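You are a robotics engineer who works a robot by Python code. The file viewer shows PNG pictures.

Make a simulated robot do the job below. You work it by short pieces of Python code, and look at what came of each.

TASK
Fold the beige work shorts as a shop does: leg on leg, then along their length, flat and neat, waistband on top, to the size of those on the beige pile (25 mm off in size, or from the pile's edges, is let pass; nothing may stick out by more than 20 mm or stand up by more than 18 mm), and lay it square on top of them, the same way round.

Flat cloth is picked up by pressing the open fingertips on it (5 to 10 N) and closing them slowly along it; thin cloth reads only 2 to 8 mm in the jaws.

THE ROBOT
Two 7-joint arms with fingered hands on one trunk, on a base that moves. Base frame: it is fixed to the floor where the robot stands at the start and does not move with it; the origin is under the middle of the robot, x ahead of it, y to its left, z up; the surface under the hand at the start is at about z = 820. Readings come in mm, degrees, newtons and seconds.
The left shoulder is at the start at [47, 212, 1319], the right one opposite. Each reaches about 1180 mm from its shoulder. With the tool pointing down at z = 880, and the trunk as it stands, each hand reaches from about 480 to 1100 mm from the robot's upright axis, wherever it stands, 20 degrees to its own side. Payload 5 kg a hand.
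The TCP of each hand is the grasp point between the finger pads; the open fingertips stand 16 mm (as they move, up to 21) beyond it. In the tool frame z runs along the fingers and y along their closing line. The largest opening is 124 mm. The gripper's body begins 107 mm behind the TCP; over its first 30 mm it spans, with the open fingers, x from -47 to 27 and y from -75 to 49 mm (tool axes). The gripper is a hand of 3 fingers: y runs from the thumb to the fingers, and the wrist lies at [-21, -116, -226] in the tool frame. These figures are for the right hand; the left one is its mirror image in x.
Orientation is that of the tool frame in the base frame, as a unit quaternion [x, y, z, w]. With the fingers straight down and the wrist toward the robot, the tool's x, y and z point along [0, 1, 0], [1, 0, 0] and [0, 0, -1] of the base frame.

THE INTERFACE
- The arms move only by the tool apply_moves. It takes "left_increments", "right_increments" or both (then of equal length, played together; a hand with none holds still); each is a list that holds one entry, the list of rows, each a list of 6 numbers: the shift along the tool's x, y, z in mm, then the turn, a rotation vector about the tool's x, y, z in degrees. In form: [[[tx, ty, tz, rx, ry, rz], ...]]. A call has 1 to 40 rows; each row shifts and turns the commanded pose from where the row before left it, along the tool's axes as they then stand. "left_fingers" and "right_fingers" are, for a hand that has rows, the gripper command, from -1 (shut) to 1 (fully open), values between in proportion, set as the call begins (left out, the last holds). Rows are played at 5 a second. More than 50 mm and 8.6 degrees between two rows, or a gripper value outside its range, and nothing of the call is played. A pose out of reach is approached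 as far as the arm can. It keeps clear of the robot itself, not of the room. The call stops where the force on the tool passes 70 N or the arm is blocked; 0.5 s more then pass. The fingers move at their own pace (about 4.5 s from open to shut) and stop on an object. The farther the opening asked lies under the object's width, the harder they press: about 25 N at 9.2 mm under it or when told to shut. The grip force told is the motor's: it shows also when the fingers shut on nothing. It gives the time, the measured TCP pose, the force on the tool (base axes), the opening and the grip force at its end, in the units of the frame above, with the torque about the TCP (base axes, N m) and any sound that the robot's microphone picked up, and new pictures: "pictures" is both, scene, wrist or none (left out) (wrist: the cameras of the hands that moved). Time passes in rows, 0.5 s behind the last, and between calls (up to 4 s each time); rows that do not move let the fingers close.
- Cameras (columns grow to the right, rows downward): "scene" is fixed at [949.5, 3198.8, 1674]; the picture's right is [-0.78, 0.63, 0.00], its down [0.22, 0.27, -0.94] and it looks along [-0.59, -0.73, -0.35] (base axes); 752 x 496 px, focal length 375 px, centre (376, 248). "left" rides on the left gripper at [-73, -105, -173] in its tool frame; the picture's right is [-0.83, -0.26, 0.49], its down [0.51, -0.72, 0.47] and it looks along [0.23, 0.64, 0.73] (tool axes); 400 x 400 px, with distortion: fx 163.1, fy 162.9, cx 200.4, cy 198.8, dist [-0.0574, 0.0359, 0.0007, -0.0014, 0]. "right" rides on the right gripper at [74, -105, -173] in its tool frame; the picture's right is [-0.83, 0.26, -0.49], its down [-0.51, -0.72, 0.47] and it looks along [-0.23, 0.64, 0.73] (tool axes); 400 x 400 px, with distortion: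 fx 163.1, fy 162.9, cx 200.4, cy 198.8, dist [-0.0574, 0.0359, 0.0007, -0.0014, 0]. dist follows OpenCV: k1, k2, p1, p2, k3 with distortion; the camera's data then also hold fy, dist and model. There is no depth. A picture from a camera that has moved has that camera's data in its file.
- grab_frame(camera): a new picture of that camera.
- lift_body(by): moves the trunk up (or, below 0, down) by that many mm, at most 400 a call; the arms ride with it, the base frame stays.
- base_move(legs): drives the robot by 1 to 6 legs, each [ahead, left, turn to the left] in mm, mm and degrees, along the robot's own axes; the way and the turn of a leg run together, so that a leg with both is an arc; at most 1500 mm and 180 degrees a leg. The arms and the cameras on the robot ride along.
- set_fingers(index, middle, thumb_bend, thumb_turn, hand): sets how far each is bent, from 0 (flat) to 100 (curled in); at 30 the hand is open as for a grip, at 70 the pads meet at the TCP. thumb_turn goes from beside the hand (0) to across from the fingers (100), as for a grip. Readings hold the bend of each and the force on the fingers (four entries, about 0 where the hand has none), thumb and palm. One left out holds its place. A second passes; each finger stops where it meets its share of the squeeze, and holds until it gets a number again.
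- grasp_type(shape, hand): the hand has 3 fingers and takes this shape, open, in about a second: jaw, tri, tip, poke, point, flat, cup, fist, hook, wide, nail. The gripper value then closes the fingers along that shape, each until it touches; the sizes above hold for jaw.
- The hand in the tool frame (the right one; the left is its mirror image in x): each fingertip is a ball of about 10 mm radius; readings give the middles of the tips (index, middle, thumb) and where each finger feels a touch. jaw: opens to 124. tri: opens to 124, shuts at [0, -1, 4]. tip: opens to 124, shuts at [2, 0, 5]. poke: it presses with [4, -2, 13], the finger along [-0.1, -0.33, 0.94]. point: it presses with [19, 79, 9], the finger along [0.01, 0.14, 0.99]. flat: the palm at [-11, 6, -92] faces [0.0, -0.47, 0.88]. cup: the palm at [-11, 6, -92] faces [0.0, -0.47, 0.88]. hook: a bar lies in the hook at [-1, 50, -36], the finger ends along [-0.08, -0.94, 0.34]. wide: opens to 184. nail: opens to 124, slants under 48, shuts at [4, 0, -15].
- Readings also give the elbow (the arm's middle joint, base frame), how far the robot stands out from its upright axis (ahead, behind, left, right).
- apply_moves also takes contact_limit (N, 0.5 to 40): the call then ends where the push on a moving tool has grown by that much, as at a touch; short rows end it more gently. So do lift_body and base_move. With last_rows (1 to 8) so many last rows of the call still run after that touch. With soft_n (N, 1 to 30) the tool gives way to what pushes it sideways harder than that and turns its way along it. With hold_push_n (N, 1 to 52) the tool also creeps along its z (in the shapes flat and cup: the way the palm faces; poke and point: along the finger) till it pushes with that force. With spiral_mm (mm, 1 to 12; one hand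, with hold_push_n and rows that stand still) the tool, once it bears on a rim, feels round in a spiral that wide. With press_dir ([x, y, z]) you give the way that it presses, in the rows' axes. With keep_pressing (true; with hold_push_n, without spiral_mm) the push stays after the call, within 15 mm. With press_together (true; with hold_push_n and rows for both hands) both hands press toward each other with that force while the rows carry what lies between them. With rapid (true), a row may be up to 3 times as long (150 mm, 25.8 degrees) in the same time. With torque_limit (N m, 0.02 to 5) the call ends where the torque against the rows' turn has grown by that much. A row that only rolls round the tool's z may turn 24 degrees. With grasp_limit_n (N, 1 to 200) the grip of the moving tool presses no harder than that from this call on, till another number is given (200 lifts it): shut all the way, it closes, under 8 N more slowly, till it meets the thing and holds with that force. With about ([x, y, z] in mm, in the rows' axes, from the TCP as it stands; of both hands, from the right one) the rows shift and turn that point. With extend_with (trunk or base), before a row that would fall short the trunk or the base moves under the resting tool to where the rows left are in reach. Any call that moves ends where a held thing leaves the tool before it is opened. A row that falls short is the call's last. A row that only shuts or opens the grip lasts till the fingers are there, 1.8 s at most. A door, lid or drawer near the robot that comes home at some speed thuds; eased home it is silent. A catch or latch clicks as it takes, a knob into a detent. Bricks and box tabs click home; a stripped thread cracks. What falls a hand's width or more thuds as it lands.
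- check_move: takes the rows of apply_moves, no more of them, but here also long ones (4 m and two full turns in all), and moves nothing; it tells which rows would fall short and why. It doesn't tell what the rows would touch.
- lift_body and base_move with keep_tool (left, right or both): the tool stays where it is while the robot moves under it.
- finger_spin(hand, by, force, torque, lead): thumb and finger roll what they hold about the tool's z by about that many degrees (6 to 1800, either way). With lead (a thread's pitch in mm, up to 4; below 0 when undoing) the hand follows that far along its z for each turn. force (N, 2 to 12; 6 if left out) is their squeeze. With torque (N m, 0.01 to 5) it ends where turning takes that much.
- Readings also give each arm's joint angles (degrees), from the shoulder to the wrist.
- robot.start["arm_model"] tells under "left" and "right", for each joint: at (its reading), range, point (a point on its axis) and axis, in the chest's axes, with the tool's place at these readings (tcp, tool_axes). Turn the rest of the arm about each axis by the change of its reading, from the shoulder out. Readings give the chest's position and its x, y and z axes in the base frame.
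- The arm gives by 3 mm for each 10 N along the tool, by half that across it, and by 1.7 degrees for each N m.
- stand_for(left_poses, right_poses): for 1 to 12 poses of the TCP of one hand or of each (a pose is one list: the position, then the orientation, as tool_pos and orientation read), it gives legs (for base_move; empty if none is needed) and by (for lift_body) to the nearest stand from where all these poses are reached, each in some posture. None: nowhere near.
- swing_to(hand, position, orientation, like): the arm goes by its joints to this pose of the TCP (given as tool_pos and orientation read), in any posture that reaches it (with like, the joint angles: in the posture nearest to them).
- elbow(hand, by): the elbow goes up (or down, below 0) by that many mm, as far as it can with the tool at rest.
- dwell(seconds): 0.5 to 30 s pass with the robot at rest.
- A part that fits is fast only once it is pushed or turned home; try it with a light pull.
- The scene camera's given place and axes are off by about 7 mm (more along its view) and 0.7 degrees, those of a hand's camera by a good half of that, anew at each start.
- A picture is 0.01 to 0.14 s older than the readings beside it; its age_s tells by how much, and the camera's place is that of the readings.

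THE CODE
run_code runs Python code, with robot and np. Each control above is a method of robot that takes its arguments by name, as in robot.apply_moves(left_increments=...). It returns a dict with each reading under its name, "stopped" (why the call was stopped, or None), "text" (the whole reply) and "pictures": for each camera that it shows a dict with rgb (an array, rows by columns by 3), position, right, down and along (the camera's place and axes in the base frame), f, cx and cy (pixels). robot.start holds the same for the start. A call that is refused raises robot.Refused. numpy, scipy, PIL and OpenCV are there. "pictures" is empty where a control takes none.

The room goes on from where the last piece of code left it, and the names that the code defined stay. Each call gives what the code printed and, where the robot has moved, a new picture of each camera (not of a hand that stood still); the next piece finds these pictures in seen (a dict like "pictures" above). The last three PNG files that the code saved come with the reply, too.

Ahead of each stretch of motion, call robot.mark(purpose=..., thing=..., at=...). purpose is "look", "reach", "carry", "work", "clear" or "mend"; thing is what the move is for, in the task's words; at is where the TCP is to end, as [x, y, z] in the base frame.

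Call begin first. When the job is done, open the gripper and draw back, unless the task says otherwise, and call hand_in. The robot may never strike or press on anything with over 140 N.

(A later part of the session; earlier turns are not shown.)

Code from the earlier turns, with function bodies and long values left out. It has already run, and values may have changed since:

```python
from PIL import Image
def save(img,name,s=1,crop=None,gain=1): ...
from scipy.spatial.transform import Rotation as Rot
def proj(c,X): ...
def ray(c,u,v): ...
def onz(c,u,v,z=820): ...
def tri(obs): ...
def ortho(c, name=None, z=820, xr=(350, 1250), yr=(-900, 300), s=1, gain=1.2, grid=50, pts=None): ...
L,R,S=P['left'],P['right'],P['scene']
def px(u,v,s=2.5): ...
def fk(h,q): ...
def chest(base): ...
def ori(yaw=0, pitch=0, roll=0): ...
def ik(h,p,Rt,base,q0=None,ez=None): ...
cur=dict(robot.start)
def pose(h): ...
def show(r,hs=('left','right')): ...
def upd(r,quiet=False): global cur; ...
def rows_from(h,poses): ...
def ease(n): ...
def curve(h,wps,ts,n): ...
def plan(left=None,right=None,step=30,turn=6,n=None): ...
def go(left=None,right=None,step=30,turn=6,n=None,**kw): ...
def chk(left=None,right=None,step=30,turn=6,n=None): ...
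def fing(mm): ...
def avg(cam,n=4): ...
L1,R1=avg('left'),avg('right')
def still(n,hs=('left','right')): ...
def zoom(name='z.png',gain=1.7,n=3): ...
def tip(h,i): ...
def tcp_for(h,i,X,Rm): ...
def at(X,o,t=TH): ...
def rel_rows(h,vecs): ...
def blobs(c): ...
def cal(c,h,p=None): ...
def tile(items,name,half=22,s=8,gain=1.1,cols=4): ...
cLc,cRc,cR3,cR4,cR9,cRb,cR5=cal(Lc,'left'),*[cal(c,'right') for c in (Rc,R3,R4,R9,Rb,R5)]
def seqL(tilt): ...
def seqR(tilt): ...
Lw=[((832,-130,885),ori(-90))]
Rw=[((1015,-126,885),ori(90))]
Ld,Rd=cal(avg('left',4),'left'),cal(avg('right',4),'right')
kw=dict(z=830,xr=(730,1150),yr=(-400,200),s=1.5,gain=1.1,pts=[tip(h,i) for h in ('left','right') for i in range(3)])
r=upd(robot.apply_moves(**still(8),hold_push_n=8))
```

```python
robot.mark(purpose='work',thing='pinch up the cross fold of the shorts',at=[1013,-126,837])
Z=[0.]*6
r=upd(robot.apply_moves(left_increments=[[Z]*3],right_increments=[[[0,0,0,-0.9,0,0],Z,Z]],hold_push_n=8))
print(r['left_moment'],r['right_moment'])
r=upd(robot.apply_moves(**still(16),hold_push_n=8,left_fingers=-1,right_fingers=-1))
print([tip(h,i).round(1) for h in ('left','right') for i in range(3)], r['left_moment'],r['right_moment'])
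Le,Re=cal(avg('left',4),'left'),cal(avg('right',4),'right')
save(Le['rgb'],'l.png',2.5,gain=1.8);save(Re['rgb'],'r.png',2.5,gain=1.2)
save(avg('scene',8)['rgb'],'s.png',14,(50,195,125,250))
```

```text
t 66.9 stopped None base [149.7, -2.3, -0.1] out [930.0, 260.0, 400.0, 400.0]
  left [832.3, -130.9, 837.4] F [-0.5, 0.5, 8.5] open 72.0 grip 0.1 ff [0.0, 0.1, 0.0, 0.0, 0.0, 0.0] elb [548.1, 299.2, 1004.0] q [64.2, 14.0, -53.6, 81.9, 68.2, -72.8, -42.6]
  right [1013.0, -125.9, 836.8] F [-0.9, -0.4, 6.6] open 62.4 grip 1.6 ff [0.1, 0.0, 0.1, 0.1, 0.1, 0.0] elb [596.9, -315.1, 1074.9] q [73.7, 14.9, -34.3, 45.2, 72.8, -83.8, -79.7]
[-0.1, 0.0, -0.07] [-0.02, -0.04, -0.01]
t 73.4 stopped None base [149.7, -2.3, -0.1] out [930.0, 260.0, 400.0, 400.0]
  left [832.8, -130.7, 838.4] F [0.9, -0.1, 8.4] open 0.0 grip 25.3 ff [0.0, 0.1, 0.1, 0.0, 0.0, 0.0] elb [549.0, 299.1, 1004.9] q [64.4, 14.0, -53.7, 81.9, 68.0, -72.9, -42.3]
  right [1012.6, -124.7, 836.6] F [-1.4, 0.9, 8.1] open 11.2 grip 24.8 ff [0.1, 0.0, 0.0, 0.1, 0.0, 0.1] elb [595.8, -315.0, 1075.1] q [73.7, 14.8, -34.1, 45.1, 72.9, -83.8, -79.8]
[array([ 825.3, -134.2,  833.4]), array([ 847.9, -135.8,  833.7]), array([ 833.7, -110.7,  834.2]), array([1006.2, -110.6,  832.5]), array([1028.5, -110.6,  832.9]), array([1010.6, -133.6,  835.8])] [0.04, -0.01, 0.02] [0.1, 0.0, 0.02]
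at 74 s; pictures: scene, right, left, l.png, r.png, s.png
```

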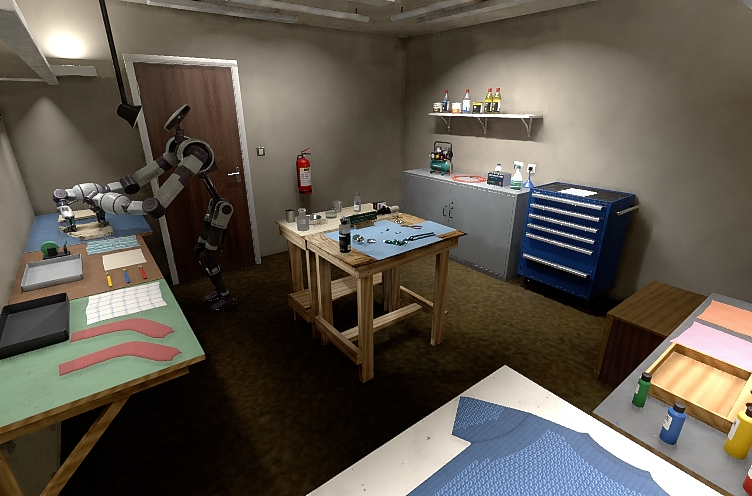

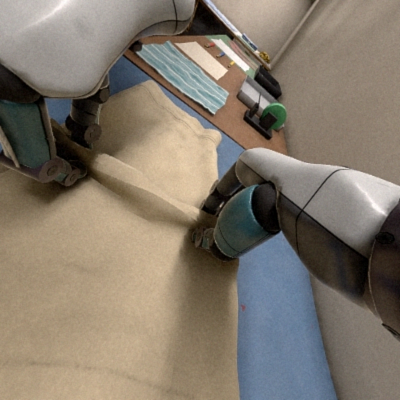

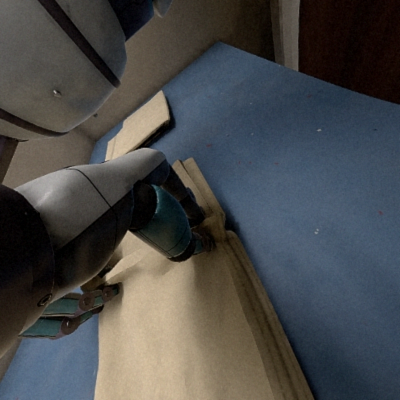

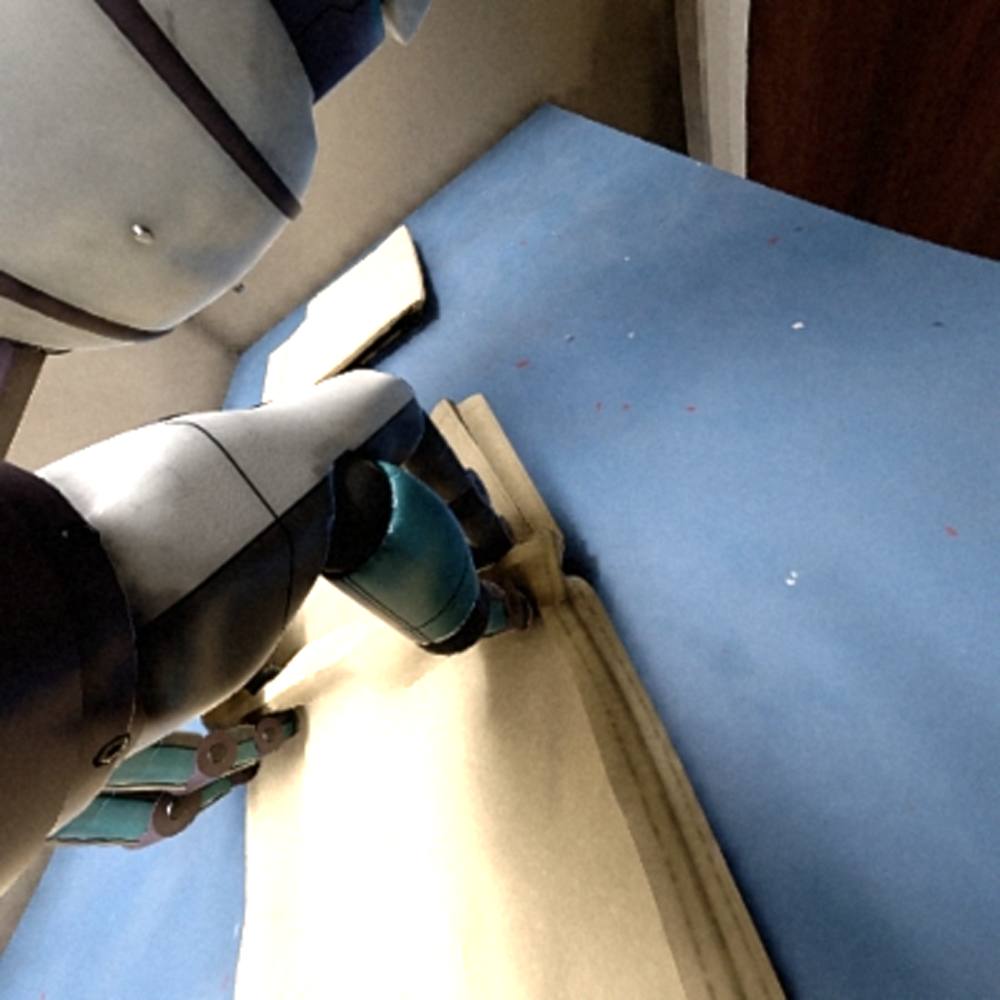

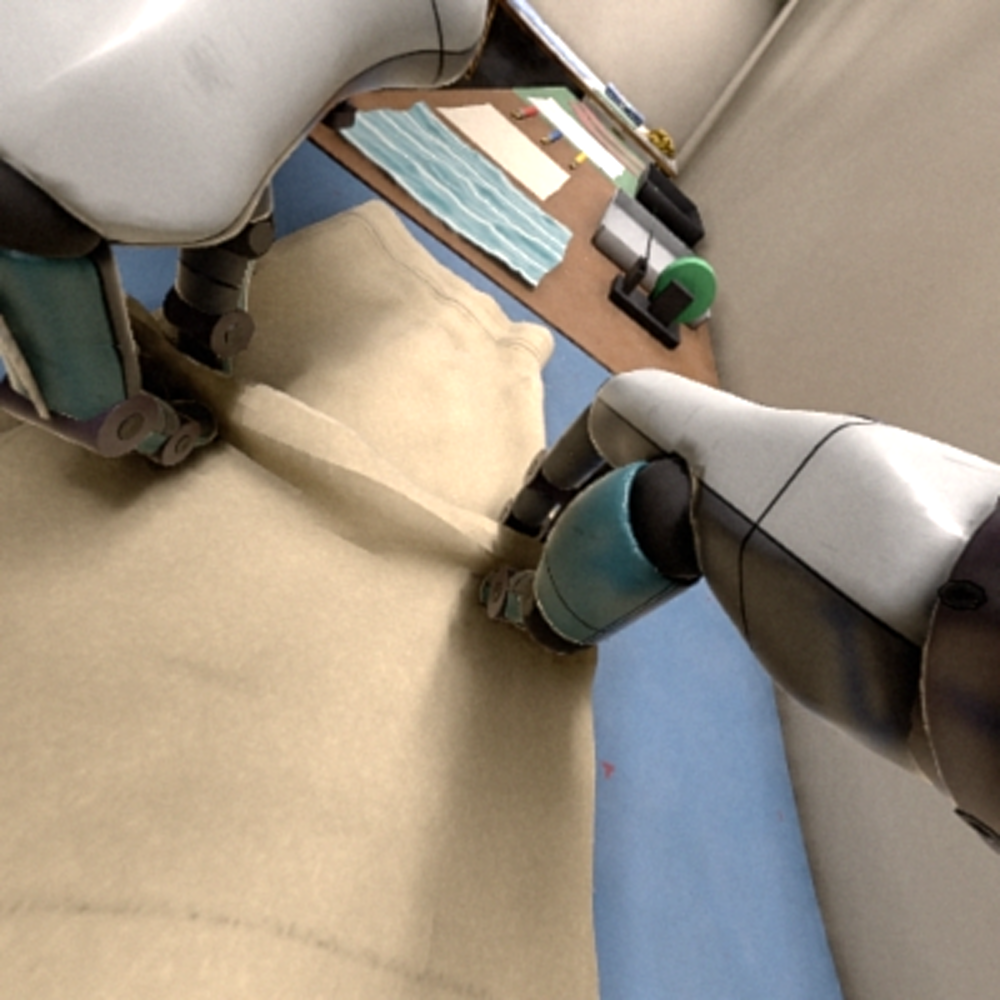

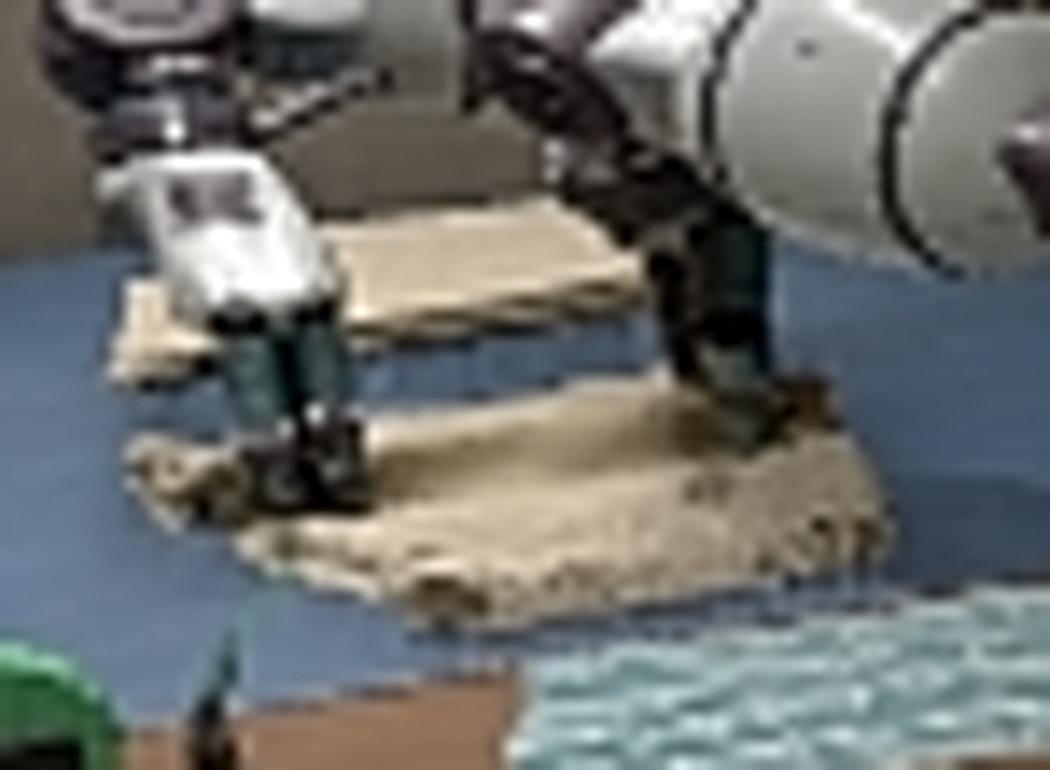

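```python
robot.mark(purpose='work',thing='fold the shorts along their length by lifting the cross fold',at=[1012,-125,1125])
go([((833,-129,930),ori(-90))],[((1012,-125,930),ori(90))],step=13)
Le,Re=cal(avg('left',4),'left'),cal(avg('right',4),'right')
save(Le['rgb'],'l.png',2.5,gain=1.6);save(Re['rgb'],'r.png',2.5,gain=1.2)
save(avg('scene',8)['rgb'],'s.png',14,(50,195,125,250))
```

```text
t 75.8 stopped None base [149.7, -2.3, -0.1] out [930.0, 260.0, 400.0, 420.0]
  left [832.8, -128.0, 925.6] F [0.3, 0.3, -0.8] open 0.0 grip 24.9 ff [0.1, 0.0, 0.0, 0.0, 0.0, 0.1] elb [569.9, 306.0, 1033.0] q [68.6, 14.7, -51.5, 87.3, 70.1, -79.1, -37.0]
  right [1013.0, -125.7, 925.3] F [-0.6, -0.3, -0.5] open 10.6 grip 25.2 ff [0.0, 0.0, 0.1, 0.0, 0.0, 0.1] elb [604.2, -330.9, 1094.9] q [76.3, 16.8, -33.3, 53.3, 72.6, -90.1, -71.7]
at 76 s; pictures: scene, right, left, l.png, r.png, s.png
```

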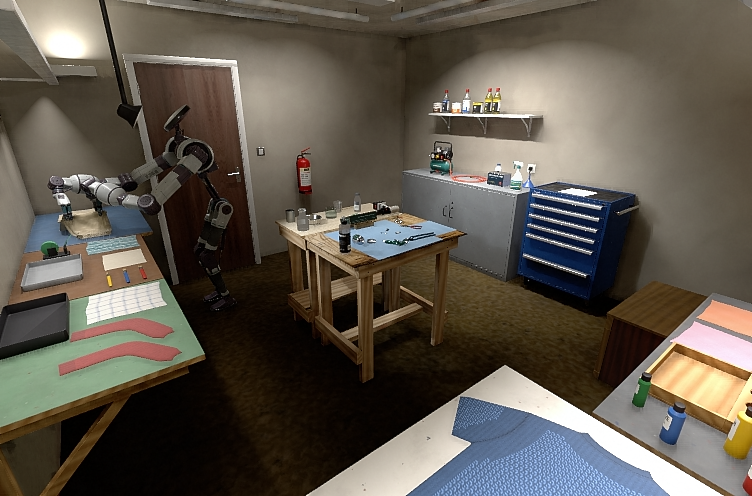

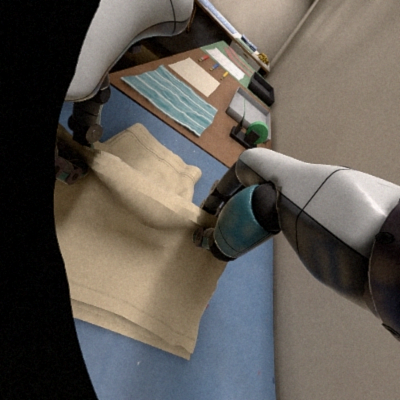

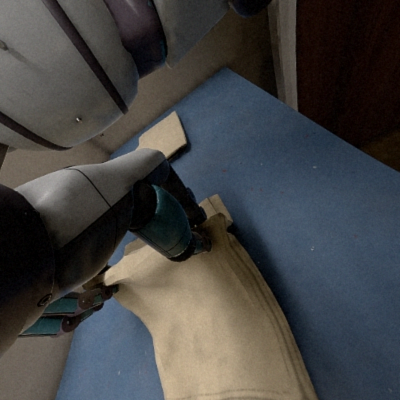

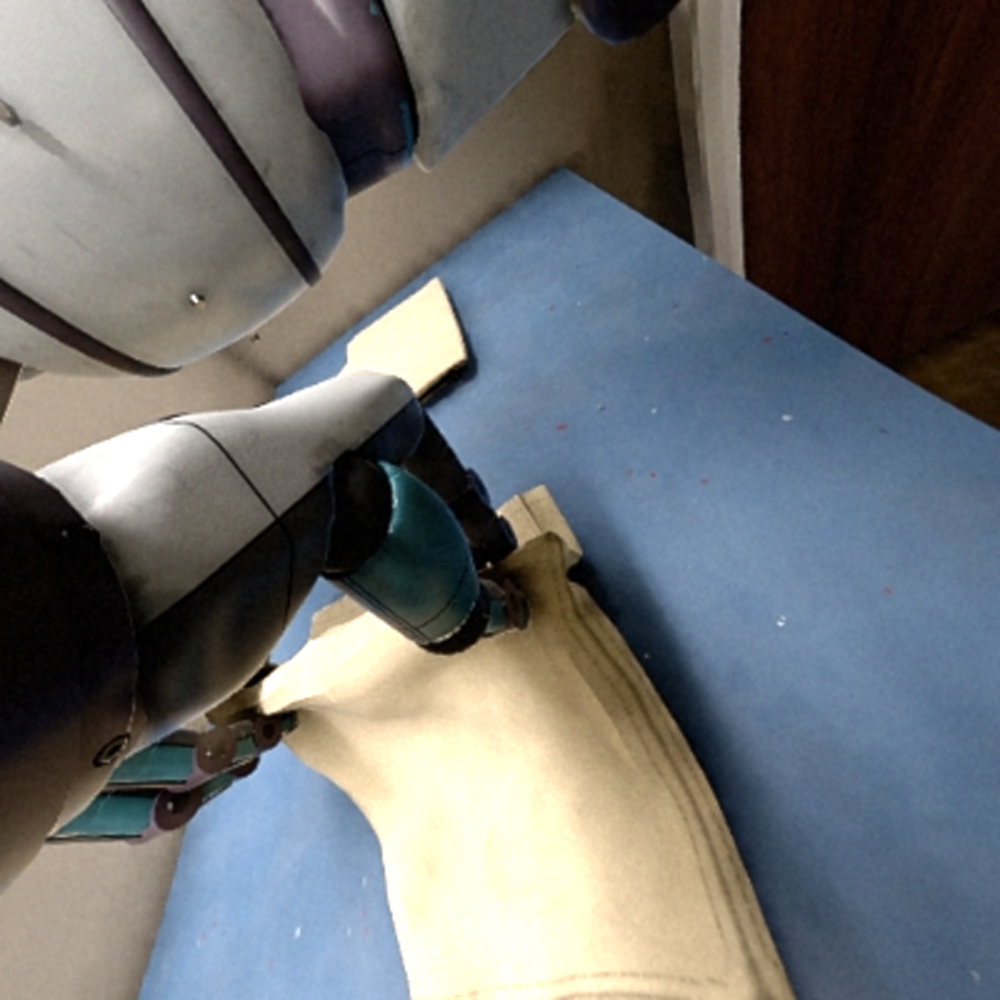

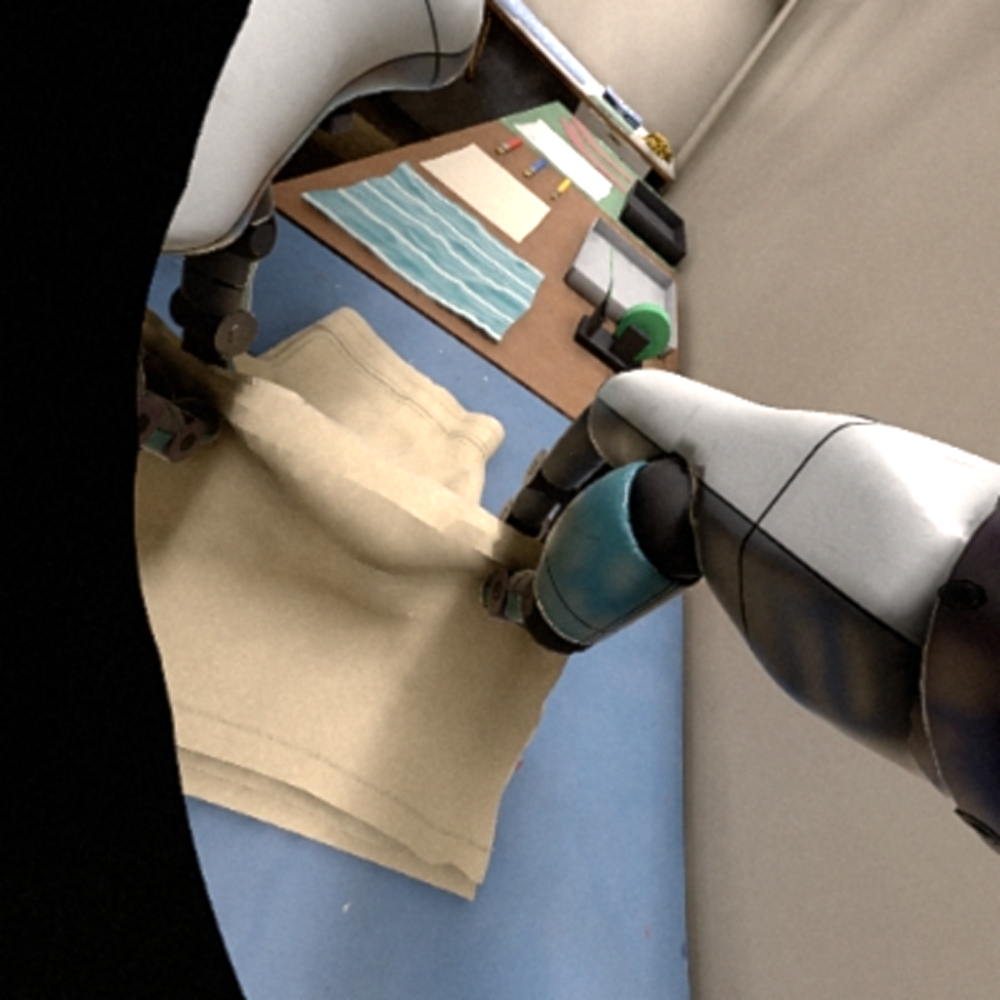

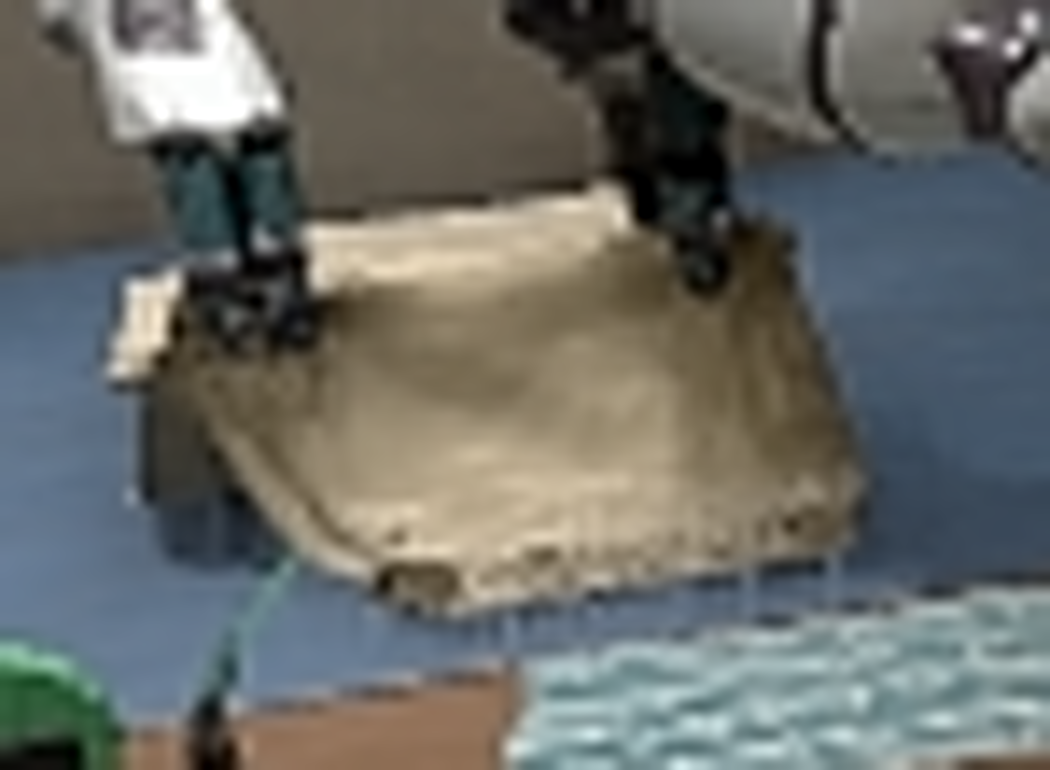

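```python
OFF={h:(np.array(cur[h+'_fingertips'][2])+np.mean(cur[h+'_fingertips'][:2],0))/2 for h in ('left','right')}
PP={h:pose(h)[0]+pose(h)[1]@OFF[h] for h in OFF}
print(OFF,PP)
HS=np.linalg.norm(PP['left']-PP['right'])/2; print(HS)
def pk(M,psi,tl,tr):
    Rz=Rot.from_euler('z',psi,degrees=True).as_matrix(); M=np.array(M,float)
    oL,oR=ori(-90+psi,-tl),ori(90+psi,tr)
    return (M+Rz@[-HS,0,0]-oL@OFF['left'],oL),(M+Rz@[HS,0,0]-oR@OFF['right'],oR)
def segd(a,b,c,d):
    t=np.linspace(0,1,15)[:,None]; A=a+(b-a)*t; B=c+(d-c)*t
    return np.linalg.norm(A[:,None]-B[None],axis=2).min()
def sim(keys,base,q,n=4,pr=True):
    for k0,k1 in zip(keys[:-1],keys[1:]):
        for t in np.arange(1,n+1)/n:
            k=np.array(k0)*(1-t)+np.array(k1)*t
            l,r=pk(k[:3],*k[3:]); a=ik('left',*l,base,q['left']); b=ik('right',*r,base,q['right']); q={'left':a[0],'right':b[0]}
        cp,CR=chest(base); sh=CR@[20,-212,0]+cp
        pts=np.vstack([np.linspace(sh,b[2],10),np.linspace(b[2],b[3],10)])
        door=np.hypot(np.clip(pts[:,0]-390,0,None),np.clip(pts[:,1]+660,0,None)).min()
        if pr: print('  ',k1,'L',a[0],a[1],'R',b[0],b[1],'elb',b[2],'door',door.round(),'arms',segd(a[2],a[3],b[2],b[3]).round())
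    return q
q0={h:cur[h+'_joint angles'] for h in OFF}
K0=[(922,-122,922,0,0,0),(922,-122,1040,0,3,0),(935,-125,1125,-22,15,5)]
q1=sim(K0,(150,-2,0),q0)
for base in [(270,-80,-28),(270,-110,-22),(290,-60,-22)]:
    Rz=Rot.from_euler('z',base[2],degrees=True).as_matrix(); M=Rz@[935-150,-123,1125]+[base[0],base[1],0]
    print(base)
    sim([(*M.round(),-22+base[2],15,5),(1000,-570,1125,-70,28,12),(1100,-584,1115,-91,38,20),(970,-584,1000,-91,40,30),(840,-584,868,-91,45,40)],base,q1)
```

```text
{'left': array([ 2.15 , -7.875,  4.6  ]), 'right': array([-1.4,  2.6,  2.1])} {'left': array([ 835.01296693, -120.13326761,  921.01574173]), 'right': array([1014.40939634, -123.11122453,  923.19243185])}
89.7171737932575
   (922, -122, 1040, 0, 3, 0) L [ 77.  14. -50.  91.  73. -88. -29.] 0.0 R [ 82.  18. -32.  59.  75. -97. -64.] 0.0 elb [ 621. -343. 1136.] door 371.0 arms 255.0
   (935, -125, 1125, -22, 15, 5) L [  89.   10.  -53.   82.   81. -104.  -47.] 0.0 R [ 80.  23. -26.  71.  72. -92. -41.] 0.0 elb [ 605. -386. 1134.] door 336.0 arms 259.0
(270, -80, -28)
   (1000, -570, 1125, -70, 28, 12) L [  98.    8.  -60.   65.   76. -108.  -79.] 0.0 R [ 80.  20. -24.  68.  61. -78. -29.] 0.0 elb [ 504. -617. 1126.] door 114.0 arms 242.0
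   (1100, -584, 1115, -91, 38, 20) L [ 103.    6.  -67.   47.   70. -101. -115.] 0.0 R [ 77.  17. -24.  68.  43. -62. -10.] 0.0 elb [ 518. -591. 1106.] door 139.0 arms 235.0
   (970, -584, 1000, -91, 40, 30) L [ 91.  11. -71.  74.  66. -99. -96.] 0.0 R [ 52.  27. -17.  91.  47. -49. -11.] 0.0 elb [ 350. -595.  976.] door 55.0 arms 259.0
   (840, -584, 868, -91, 45, 40) L [ 81.  10. -79.  86.  54. -95. -81.] 0.0 R [ 29.  35. -14.  98.  65. -23. -29.] 0.0 elb [ 174. -575.  936.] door 30.0 arms 274.0
(270, -110, -22)
   (1000, -570, 1125, -70, 28, 12) L [  98.    4.  -62.   65.   77. -108.  -80.] 0.0 R [ 75.  27. -21.  77.  60. -79. -23.] 0.0 elb [ 507. -655. 1103.] door 96.0 arms 242.0
   (1100, -584, 1115, -91, 38, 20) L [ 104.    1.  -69.   46.   71. -101. -117.] 0.0 R [ 73.  23. -21.  76.  41. -65.  -5.] 0.0 elb [ 522. -626. 1082.] door 121.0 arms 235.0
   (970, -584, 1000, -91, 40, 30) L [ 92.   7. -72.  74.  66. -99. -97.] 0.0 R [ 46.  31. -12.  98.  43. -50.  -6.] 0.0 elb [ 349. -627.  965.] door 26.0 arms 259.0
   (840, -584, 868, -91, 45, 40) L [ 80.   7. -81.  87.  54. -95. -82.] 0.0 R [ 20.  38.  -8. 103.  56. -21. -18.] 0.0 elb [ 166. -610.  940.] door 15.0 arms 274.0
(290, -60, -22)
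   (1000, -570, 1125, -70, 28, 12) L [  99.   -2.  -62.   59.   76. -107.  -81.] 0.0 R [ 75.  29. -18.  74.  63. -80. -28.] 0.0 elb [ 512. -620. 1109.] door 122.0 arms 242.0
   (1100, -584, 1115, -91, 38, 20) L [ 105.   -6.  -69.   37.   69.  -99. -118.] 0.0 R [ 72.  25. -18.  74.  44. -65. -10.] 0.0 elb [ 528. -592. 1086.] door 149.0 arms 235.0
   (970, -584, 1000, -91, 40, 30) L [ 92.   1. -73.  68.  65. -98. -97.] 0.0 R [ 45.  32.  -7.  95.  49. -50. -13.] 0.0 elb [ 356. -585.  968.] door 64.0 arms 259.0
   (840, -584, 868, -91, 45, 40) L [ 81.   0. -82.  81.  54. -94. -82.] 0.0 R [ 19.  36.  -0. 100.  71. -26. -36.] 0.0 elb [ 183. -548.  932.] door 42.0 arms 274.0
at 76 s; pictures: none, as the robot has not moved
```

```python
cR0=cal(R,'right')
def az(c,pts,s=2.5):
    o=[]
    for u,v in pts:
        d=ray(c,*px(u,v,s)); o.append((round(float(np.degrees(np.arctan2(d[1],d[0]))),1),round(float(d[2]/np.hypot(d[0],d[1])),2)))
    return c['position'].round(),o
print('Le outer dark',az(Le,[(668,20),(690,200)]))
print('Le outer',az(Le,[(690,20),(708,220)]))
print('Le inner',az(Le,[(742,20),(744,250)]))
print('R0 outer',az(cR0,[(362,845),(470,910),(585,995)]))
print('R0 inner',az(cR0,[(352,878),(410,930),(470,995)]))
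for X in [(385,-665),(385,-750),(385,-830)]:
    print(X,[proj(S,[X[0],X[1],z]).round() for z in (0,820,2000)])
save(Le['rgb'],'l.png',6,(230,0,400,170),gain=2.5)
save(R1['rgb'],'r.png',5,(120,260,320,400),gain=3)
```

```text
Le outer dark (array([ 763.,  -17., 1103.]), [(-117.5, -0.24), (-117.6, -0.51)])
Le outer (array([ 763.,  -17., 1103.]), [(-119.1, -0.26), (-119.2, -0.57)])
Le inner (array([ 763.,  -17., 1103.]), [(-123.0, -0.3), (-122.9, -0.67)])
R0 outer (array([ 458., -315., 1211.]), [(-100.4, -3.4), (-99.7, -1.81), (-100.2, -1.17)])
R0 inner (array([ 458., -315., 1211.]), [(-108.5, -3.23), (-107.8, -2.2), (-108.1, -1.63)])
(385, -665) [array([175., 287.]), array([158., 206.]), array([128.,  64.])]
(385, -750) [array([173., 284.]), array([156., 204.]), array([126.,  64.])]
(385, -830) [array([171., 281.]), array([154., 203.]), array([125.,  65.])]
at 76 s; pictures: l.png, r.png
```

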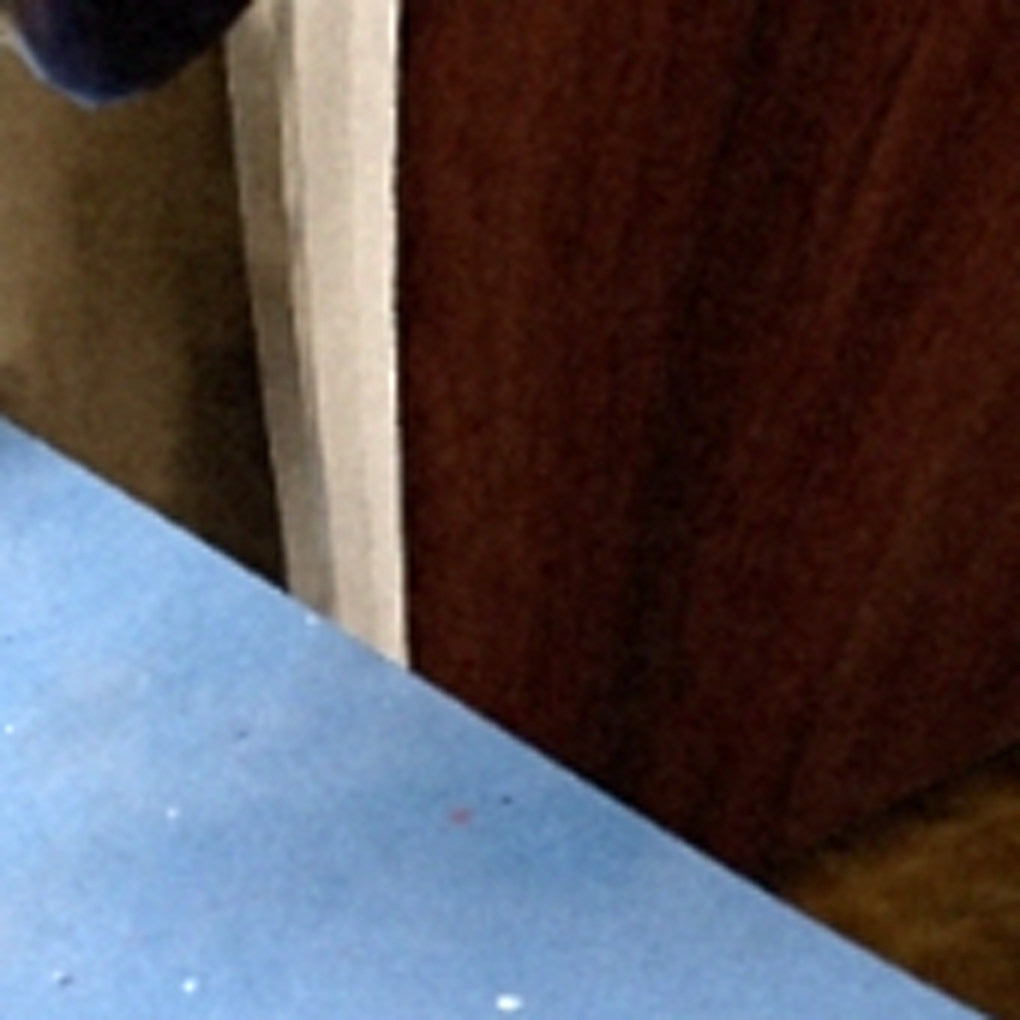

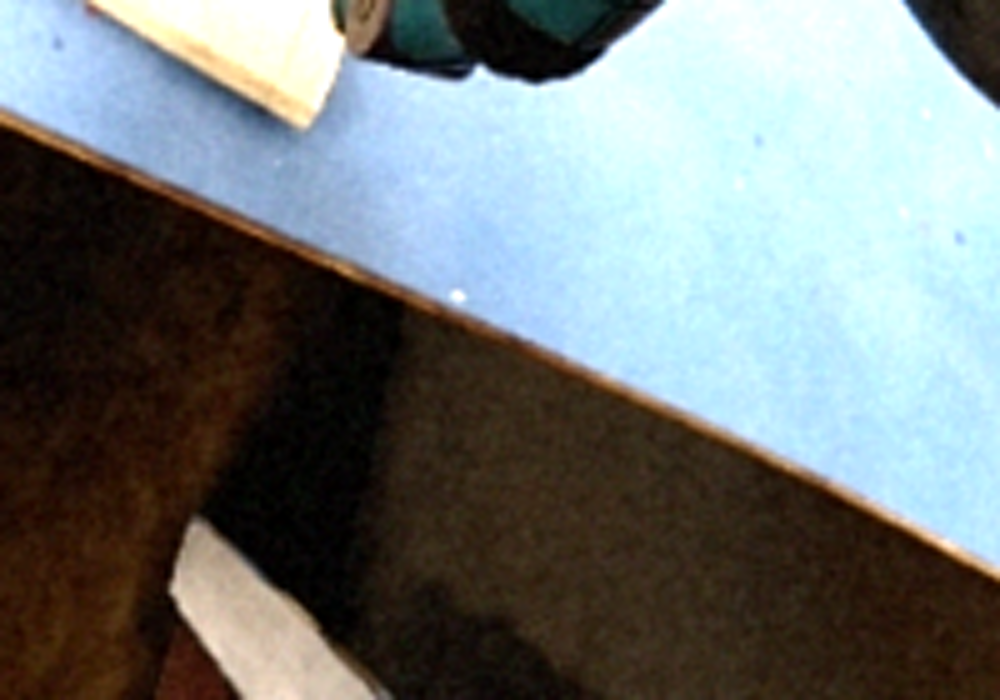

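```python
for base in [(270,-30,-35),(270,-10,-40),(260,-40,-42)]:
  for ez in (None,1060):
    Rz=Rot.from_euler('z',base[2],degrees=True).as_matrix(); M=Rz@[935-150,-123,1125]+[base[0],base[1],0]
    print(base,ez,M.round())
    q=dict(q1); l,r=pk(M,-22+base[2],15,5)
    res=ik('right',*r,base,q['right'],ez=ez); q['right']=res[0]; print('   start R',*res)
    sim([(*M.round(),-22+base[2],15,5),(1000,-575,1125,-74,30,12),(1100,-584,1115,-91,42,18),(970,-584,1000,-91,42,24),(840,-584,868,-91,42,30)],base,q)
```

```text
(270, -30, -35) None [ 842. -581. 1125.]
   start R [ 80.  23. -26.  71.  72. -92. -41.] 0.0 [ 422. -606. 1134.] [ 787. -748. 1341.]
   (1000, -575, 1125, -74, 30, 12) L [  98.   11.  -61.   62.   74. -108.  -82.] 0.0 R [ 85.  14. -27.  56.  61. -74. -34.] 0.0 elb [ 494. -564. 1162.] door 142.0 arms 236.0
   (1100, -584, 1115, -91, 42, 18) L [ 103.   10.  -68.   48.   66. -100. -112.] 0.0 R [ 86.   9. -27.  51.  48. -59. -20.] 0.0 elb [ 522. -535. 1162.] door 182.0 arms 220.0
   (970, -584, 1000, -91, 42, 24) L [ 91.  14. -70.  72.  63. -99. -94.] 0.0 R [ 62.  20. -22.  79.  50. -55. -18.] 0.0 elb [ 374. -549. 1013.] door 99.0 arms 236.0
   (840, -584, 868, -91, 42, 30) L [ 80.  12. -75.  82.  56. -94. -81.] 0.0 R [ 41.  28. -16.  89.  61. -41. -30.] 0.0 elb [ 221. -515.  934.] door 68.0 arms 252.0
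(270, -30, -35) 1060 [ 842. -581. 1125.]
   start R [  76.    8.   -2.   71.   48. -106.  -50.] 0.0 [ 492. -526. 1096.] [ 787. -748. 1341.]
   (1000, -575, 1125, -74, 30, 12) L [  98.   11.  -61.   62.   74. -108.  -82.] 0.0 R [ 82.   2.  -2.  56.  39. -84. -42.] 0.0 elb [ 542. -498. 1138.] door 222.0 arms 235.0
   (1100, -584, 1115, -91, 42, 18) L [ 103.   10.  -68.   48.   66. -100. -112.] 0.0 R [ 83.  -2.  -2.  51.  28. -67. -30.] 0.0 elb [ 562. -471. 1142.] door 252.0 arms 220.0
   (970, -584, 1000, -91, 42, 24) L [ 91.  14. -70.  72.  63. -99. -94.] 0.0 R [ 59.   2.   3.  79.  35. -68. -35.] 0.0 elb [ 451. -440.  977.] door 210.0 arms 236.0
   (840, -584, 868, -91, 42, 30) L [ 80.  12. -75.  82.  56. -94. -81.] 0.0 R [ 39.   5.  10.  89.  49. -61. -49.] 0.0 elb [ 324. -384.  886.] door 145.0 arms 252.0
(270, -10, -40) None [ 792. -609. 1125.]
   start R [ 80.  23. -26.  71.  72. -92. -41.] 0.0 [ 371. -597. 1134.] [ 722. -770. 1341.]
   (1000, -575, 1125, -74, 30, 12) L [  98.   16.  -60.   63.   75. -108.  -81.] 0.0 R [ 90.   7. -29.  45.  63. -72. -40.] 0.0 elb [ 495. -533. 1197.] door 165.0 arms 236.0
   (1100, -584, 1115, -91, 42, 18) L [ 102.   15.  -68.   50.   67. -100. -110.] 0.0 R [ 91.   2. -30.  39.  52. -55. -26.] 0.0 elb [ 525. -503. 1202.] door 207.0 arms 220.0
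   (970, -584, 1000, -91, 42, 24) L [ 91.  18. -70.  73.  65. -98. -92.] 0.0 R [ 67.  16. -27.  72.  53. -53. -22.] 0.0 elb [ 375. -528. 1033.] door 118.0 arms 236.0
   (840, -584, 868, -91, 42, 30) L [ 81.  16. -75.  82.  58. -93. -79.] 0.0 R [ 47.  25. -22.  83.  64. -41. -34.] 0.0 elb [ 226. -500.  947.] door 77.0 arms 252.0
(270, -10, -40) 1060 [ 792. -609. 1125.]
   start R [  76.    8.   -2.   71.   48. -106.  -50.] 0.0 [ 448. -523. 1096.] [ 722. -770. 1341.]
   (1000, -575, 1125, -74, 30, 12) L [  98.   16.  -60.   63.   75. -108.  -81.] 0.0 R [ 87.  -2.  -4.  45.  40. -80. -46.] 0.0 elb [ 533. -482. 1177.] door 228.0 arms 234.0
   (1100, -584, 1115, -91, 42, 18) L [ 102.   15.  -68.   50.   67. -100. -110.] 0.0 R [ 88.  -6.  -4.  39.  31. -61. -34.] 0.0 elb [ 553. -459. 1187.] door 259.0 arms 220.0
   (970, -584, 1000, -91, 42, 24) L [ 91.  18. -70.  73.  65. -98. -92.] 0.0 R [ 63.  -0.  -1.  72.  37. -66. -37.] 0.0 elb [ 446. -431. 1000.] door 214.0 arms 236.0
   (840, -584, 868, -91, 42, 30) L [ 81.  16. -75.  82.  58. -93. -79.] 0.0 R [ 44.   4.   6.  83.  50. -61. -51.] 0.0 elb [ 325. -378.  900.] door 148.0 arms 252.0
(260, -40, -42) None [ 761. -657. 1125.]
   start R [ 80.  23. -26.  71.  72. -92. -41.] 0.0 [ 341. -630. 1134.] [ 685. -816. 1341.]
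   (1000, -575, 1125, -74, 30, 12) L [  96.   22.  -58.   69.   75. -109.  -79.] 0.0 R [ 90.   4. -31.  46.  62. -71. -37.] 0.0 elb [ 488. -549. 1194.] door 148.0 arms 236.0
   (1100, -584, 1115, -91, 42, 18) L [ 101.   22.  -66.   57.   67. -102. -108.] 0.0 R [ 91.  -1. -31.  39.  51. -54. -24.] 0.0 elb [ 518. -518. 1202.] door 191.0 arms 220.0
   (970, -584, 1000, -91, 42, 24) L [ 90.  25. -68.  78.  65. -99. -91.] 0.0 R [ 67.  13. -29.  73.  50. -52. -20.] 0.0 elb [ 370. -545. 1030.] door 102.0 arms 236.0
   (840, -584, 868, -91, 42, 30) L [ 79.  22. -73.  88.  58. -94. -79.] 0.0 R [ 47.  23. -25.  85.  60. -40. -31.] 0.0 elb [ 219. -517.  941.] door 67.0 arms 252.0
(260, -40, -42) 1060 [ 761. -657. 1125.]
   start R [  76.    8.   -2.   71.   48. -106.  -50.] 0.0 [ 420. -559. 1096.] [ 685. -816. 1341.]
   (1000, -575, 1125, -74, 30, 12) L [  96.   22.  -58.   69.   75. -109.  -79.] 0.0 R [ 87.  -6.  -6.  46.  39. -80. -45.] 0.0 elb [ 525. -495. 1175.] door 213.0 arms 235.0
   (1100, -584, 1115, -91, 42, 18) L [ 101.   22.  -66.   57.   67. -102. -108.] 0.0 R [ 88.  -9.  -6.  39.  30. -60. -32.] 0.0 elb [ 545. -473. 1187.] door 241.0 arms 220.0
   (970, -584, 1000, -91, 42, 24) L [ 90.  25. -68.  78.  65. -99. -91.] 0.0 R [ 62.  -3.  -4.  73.  35. -65. -35.] 0.0 elb [ 437. -444.  997.] door 201.0 arms 236.0
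   (840, -584, 868, -91, 42, 30) L [ 79.  22. -73.  88.  58. -94. -79.] 0.0 R [ 43.   1.   2.  85.  47. -59. -49.] 0.0 elb [ 314. -390.  897.] door 140.0 arms 252.0
at 76 s; pictures: none, as the robot has not moved
```

```python
def pgo(keys,check=True,dry=False,**kw):
    W=[pk(k[:3],*k[3:]) for k in keys]; Lw=[w[0] for w in W]; Rw=[w[1] for w in W]
    pkw={k:kw[k] for k in ('step','turn','n') if k in kw}
    if check:
        t=robot.check_move(**plan(Lw,Rw,**pkw)); t=t['text'] if isinstance(t,dict) else str(t)
        if 'every row is in reach' not in t or dry: print(t); return None
    return go(Lw,Rw,**kw)
robot.mark(purpose='work',thing='fold the shorts along their length by lifting the cross fold',at=[1025,-130,1128])
pgo([(924,-122,1000,0,2,0),(926,-118,1070,-6,8,2),(938,-102,1112,-18,14,5),(945,-88,1125,-27,17,6)],step=20,turn=3)
Le,Re=cal(avg('left',4),'left'),cal(avg('right',4),'right')
save(Le['rgb'],'l.png',2.5,gain=1.6);save(Re['rgb'],'r.png',2.5,gain=1.2)
save(avg('scene',8)['rgb'],'s.png',11,(35,160,135,250))
```

```text
t 79.5 stopped None base [149.8, -2.3, -0.1] out [930.0, 260.0, 410.0, 460.0]
  left [859.7, -53.8, 1126.7] F [2.8, -1.6, -1.3] open 0.0 grip 25.1 ff [0.0, 0.0, 0.1, 0.0, 0.0, 0.1] elb [655.0, 311.0, 1217.0] q [94.1, 15.6, -60.0, 81.8, 88.3, -101.3, -52.9]
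  right [1022.8, -130.8, 1126.9] F [-2.8, 1.2, -0.8] open 10.2 grip 25.1 ff [0.0, 0.0, 0.0, 0.0, 0.1, 0.1] elb [606.0, -374.0, 1127.0] q [79.6, 21.7, -26.6, 72.5, 68.9, -88.3, -35.5]
at 82 s; pictures: scene, right, left, l.png, r.png, s.png
```

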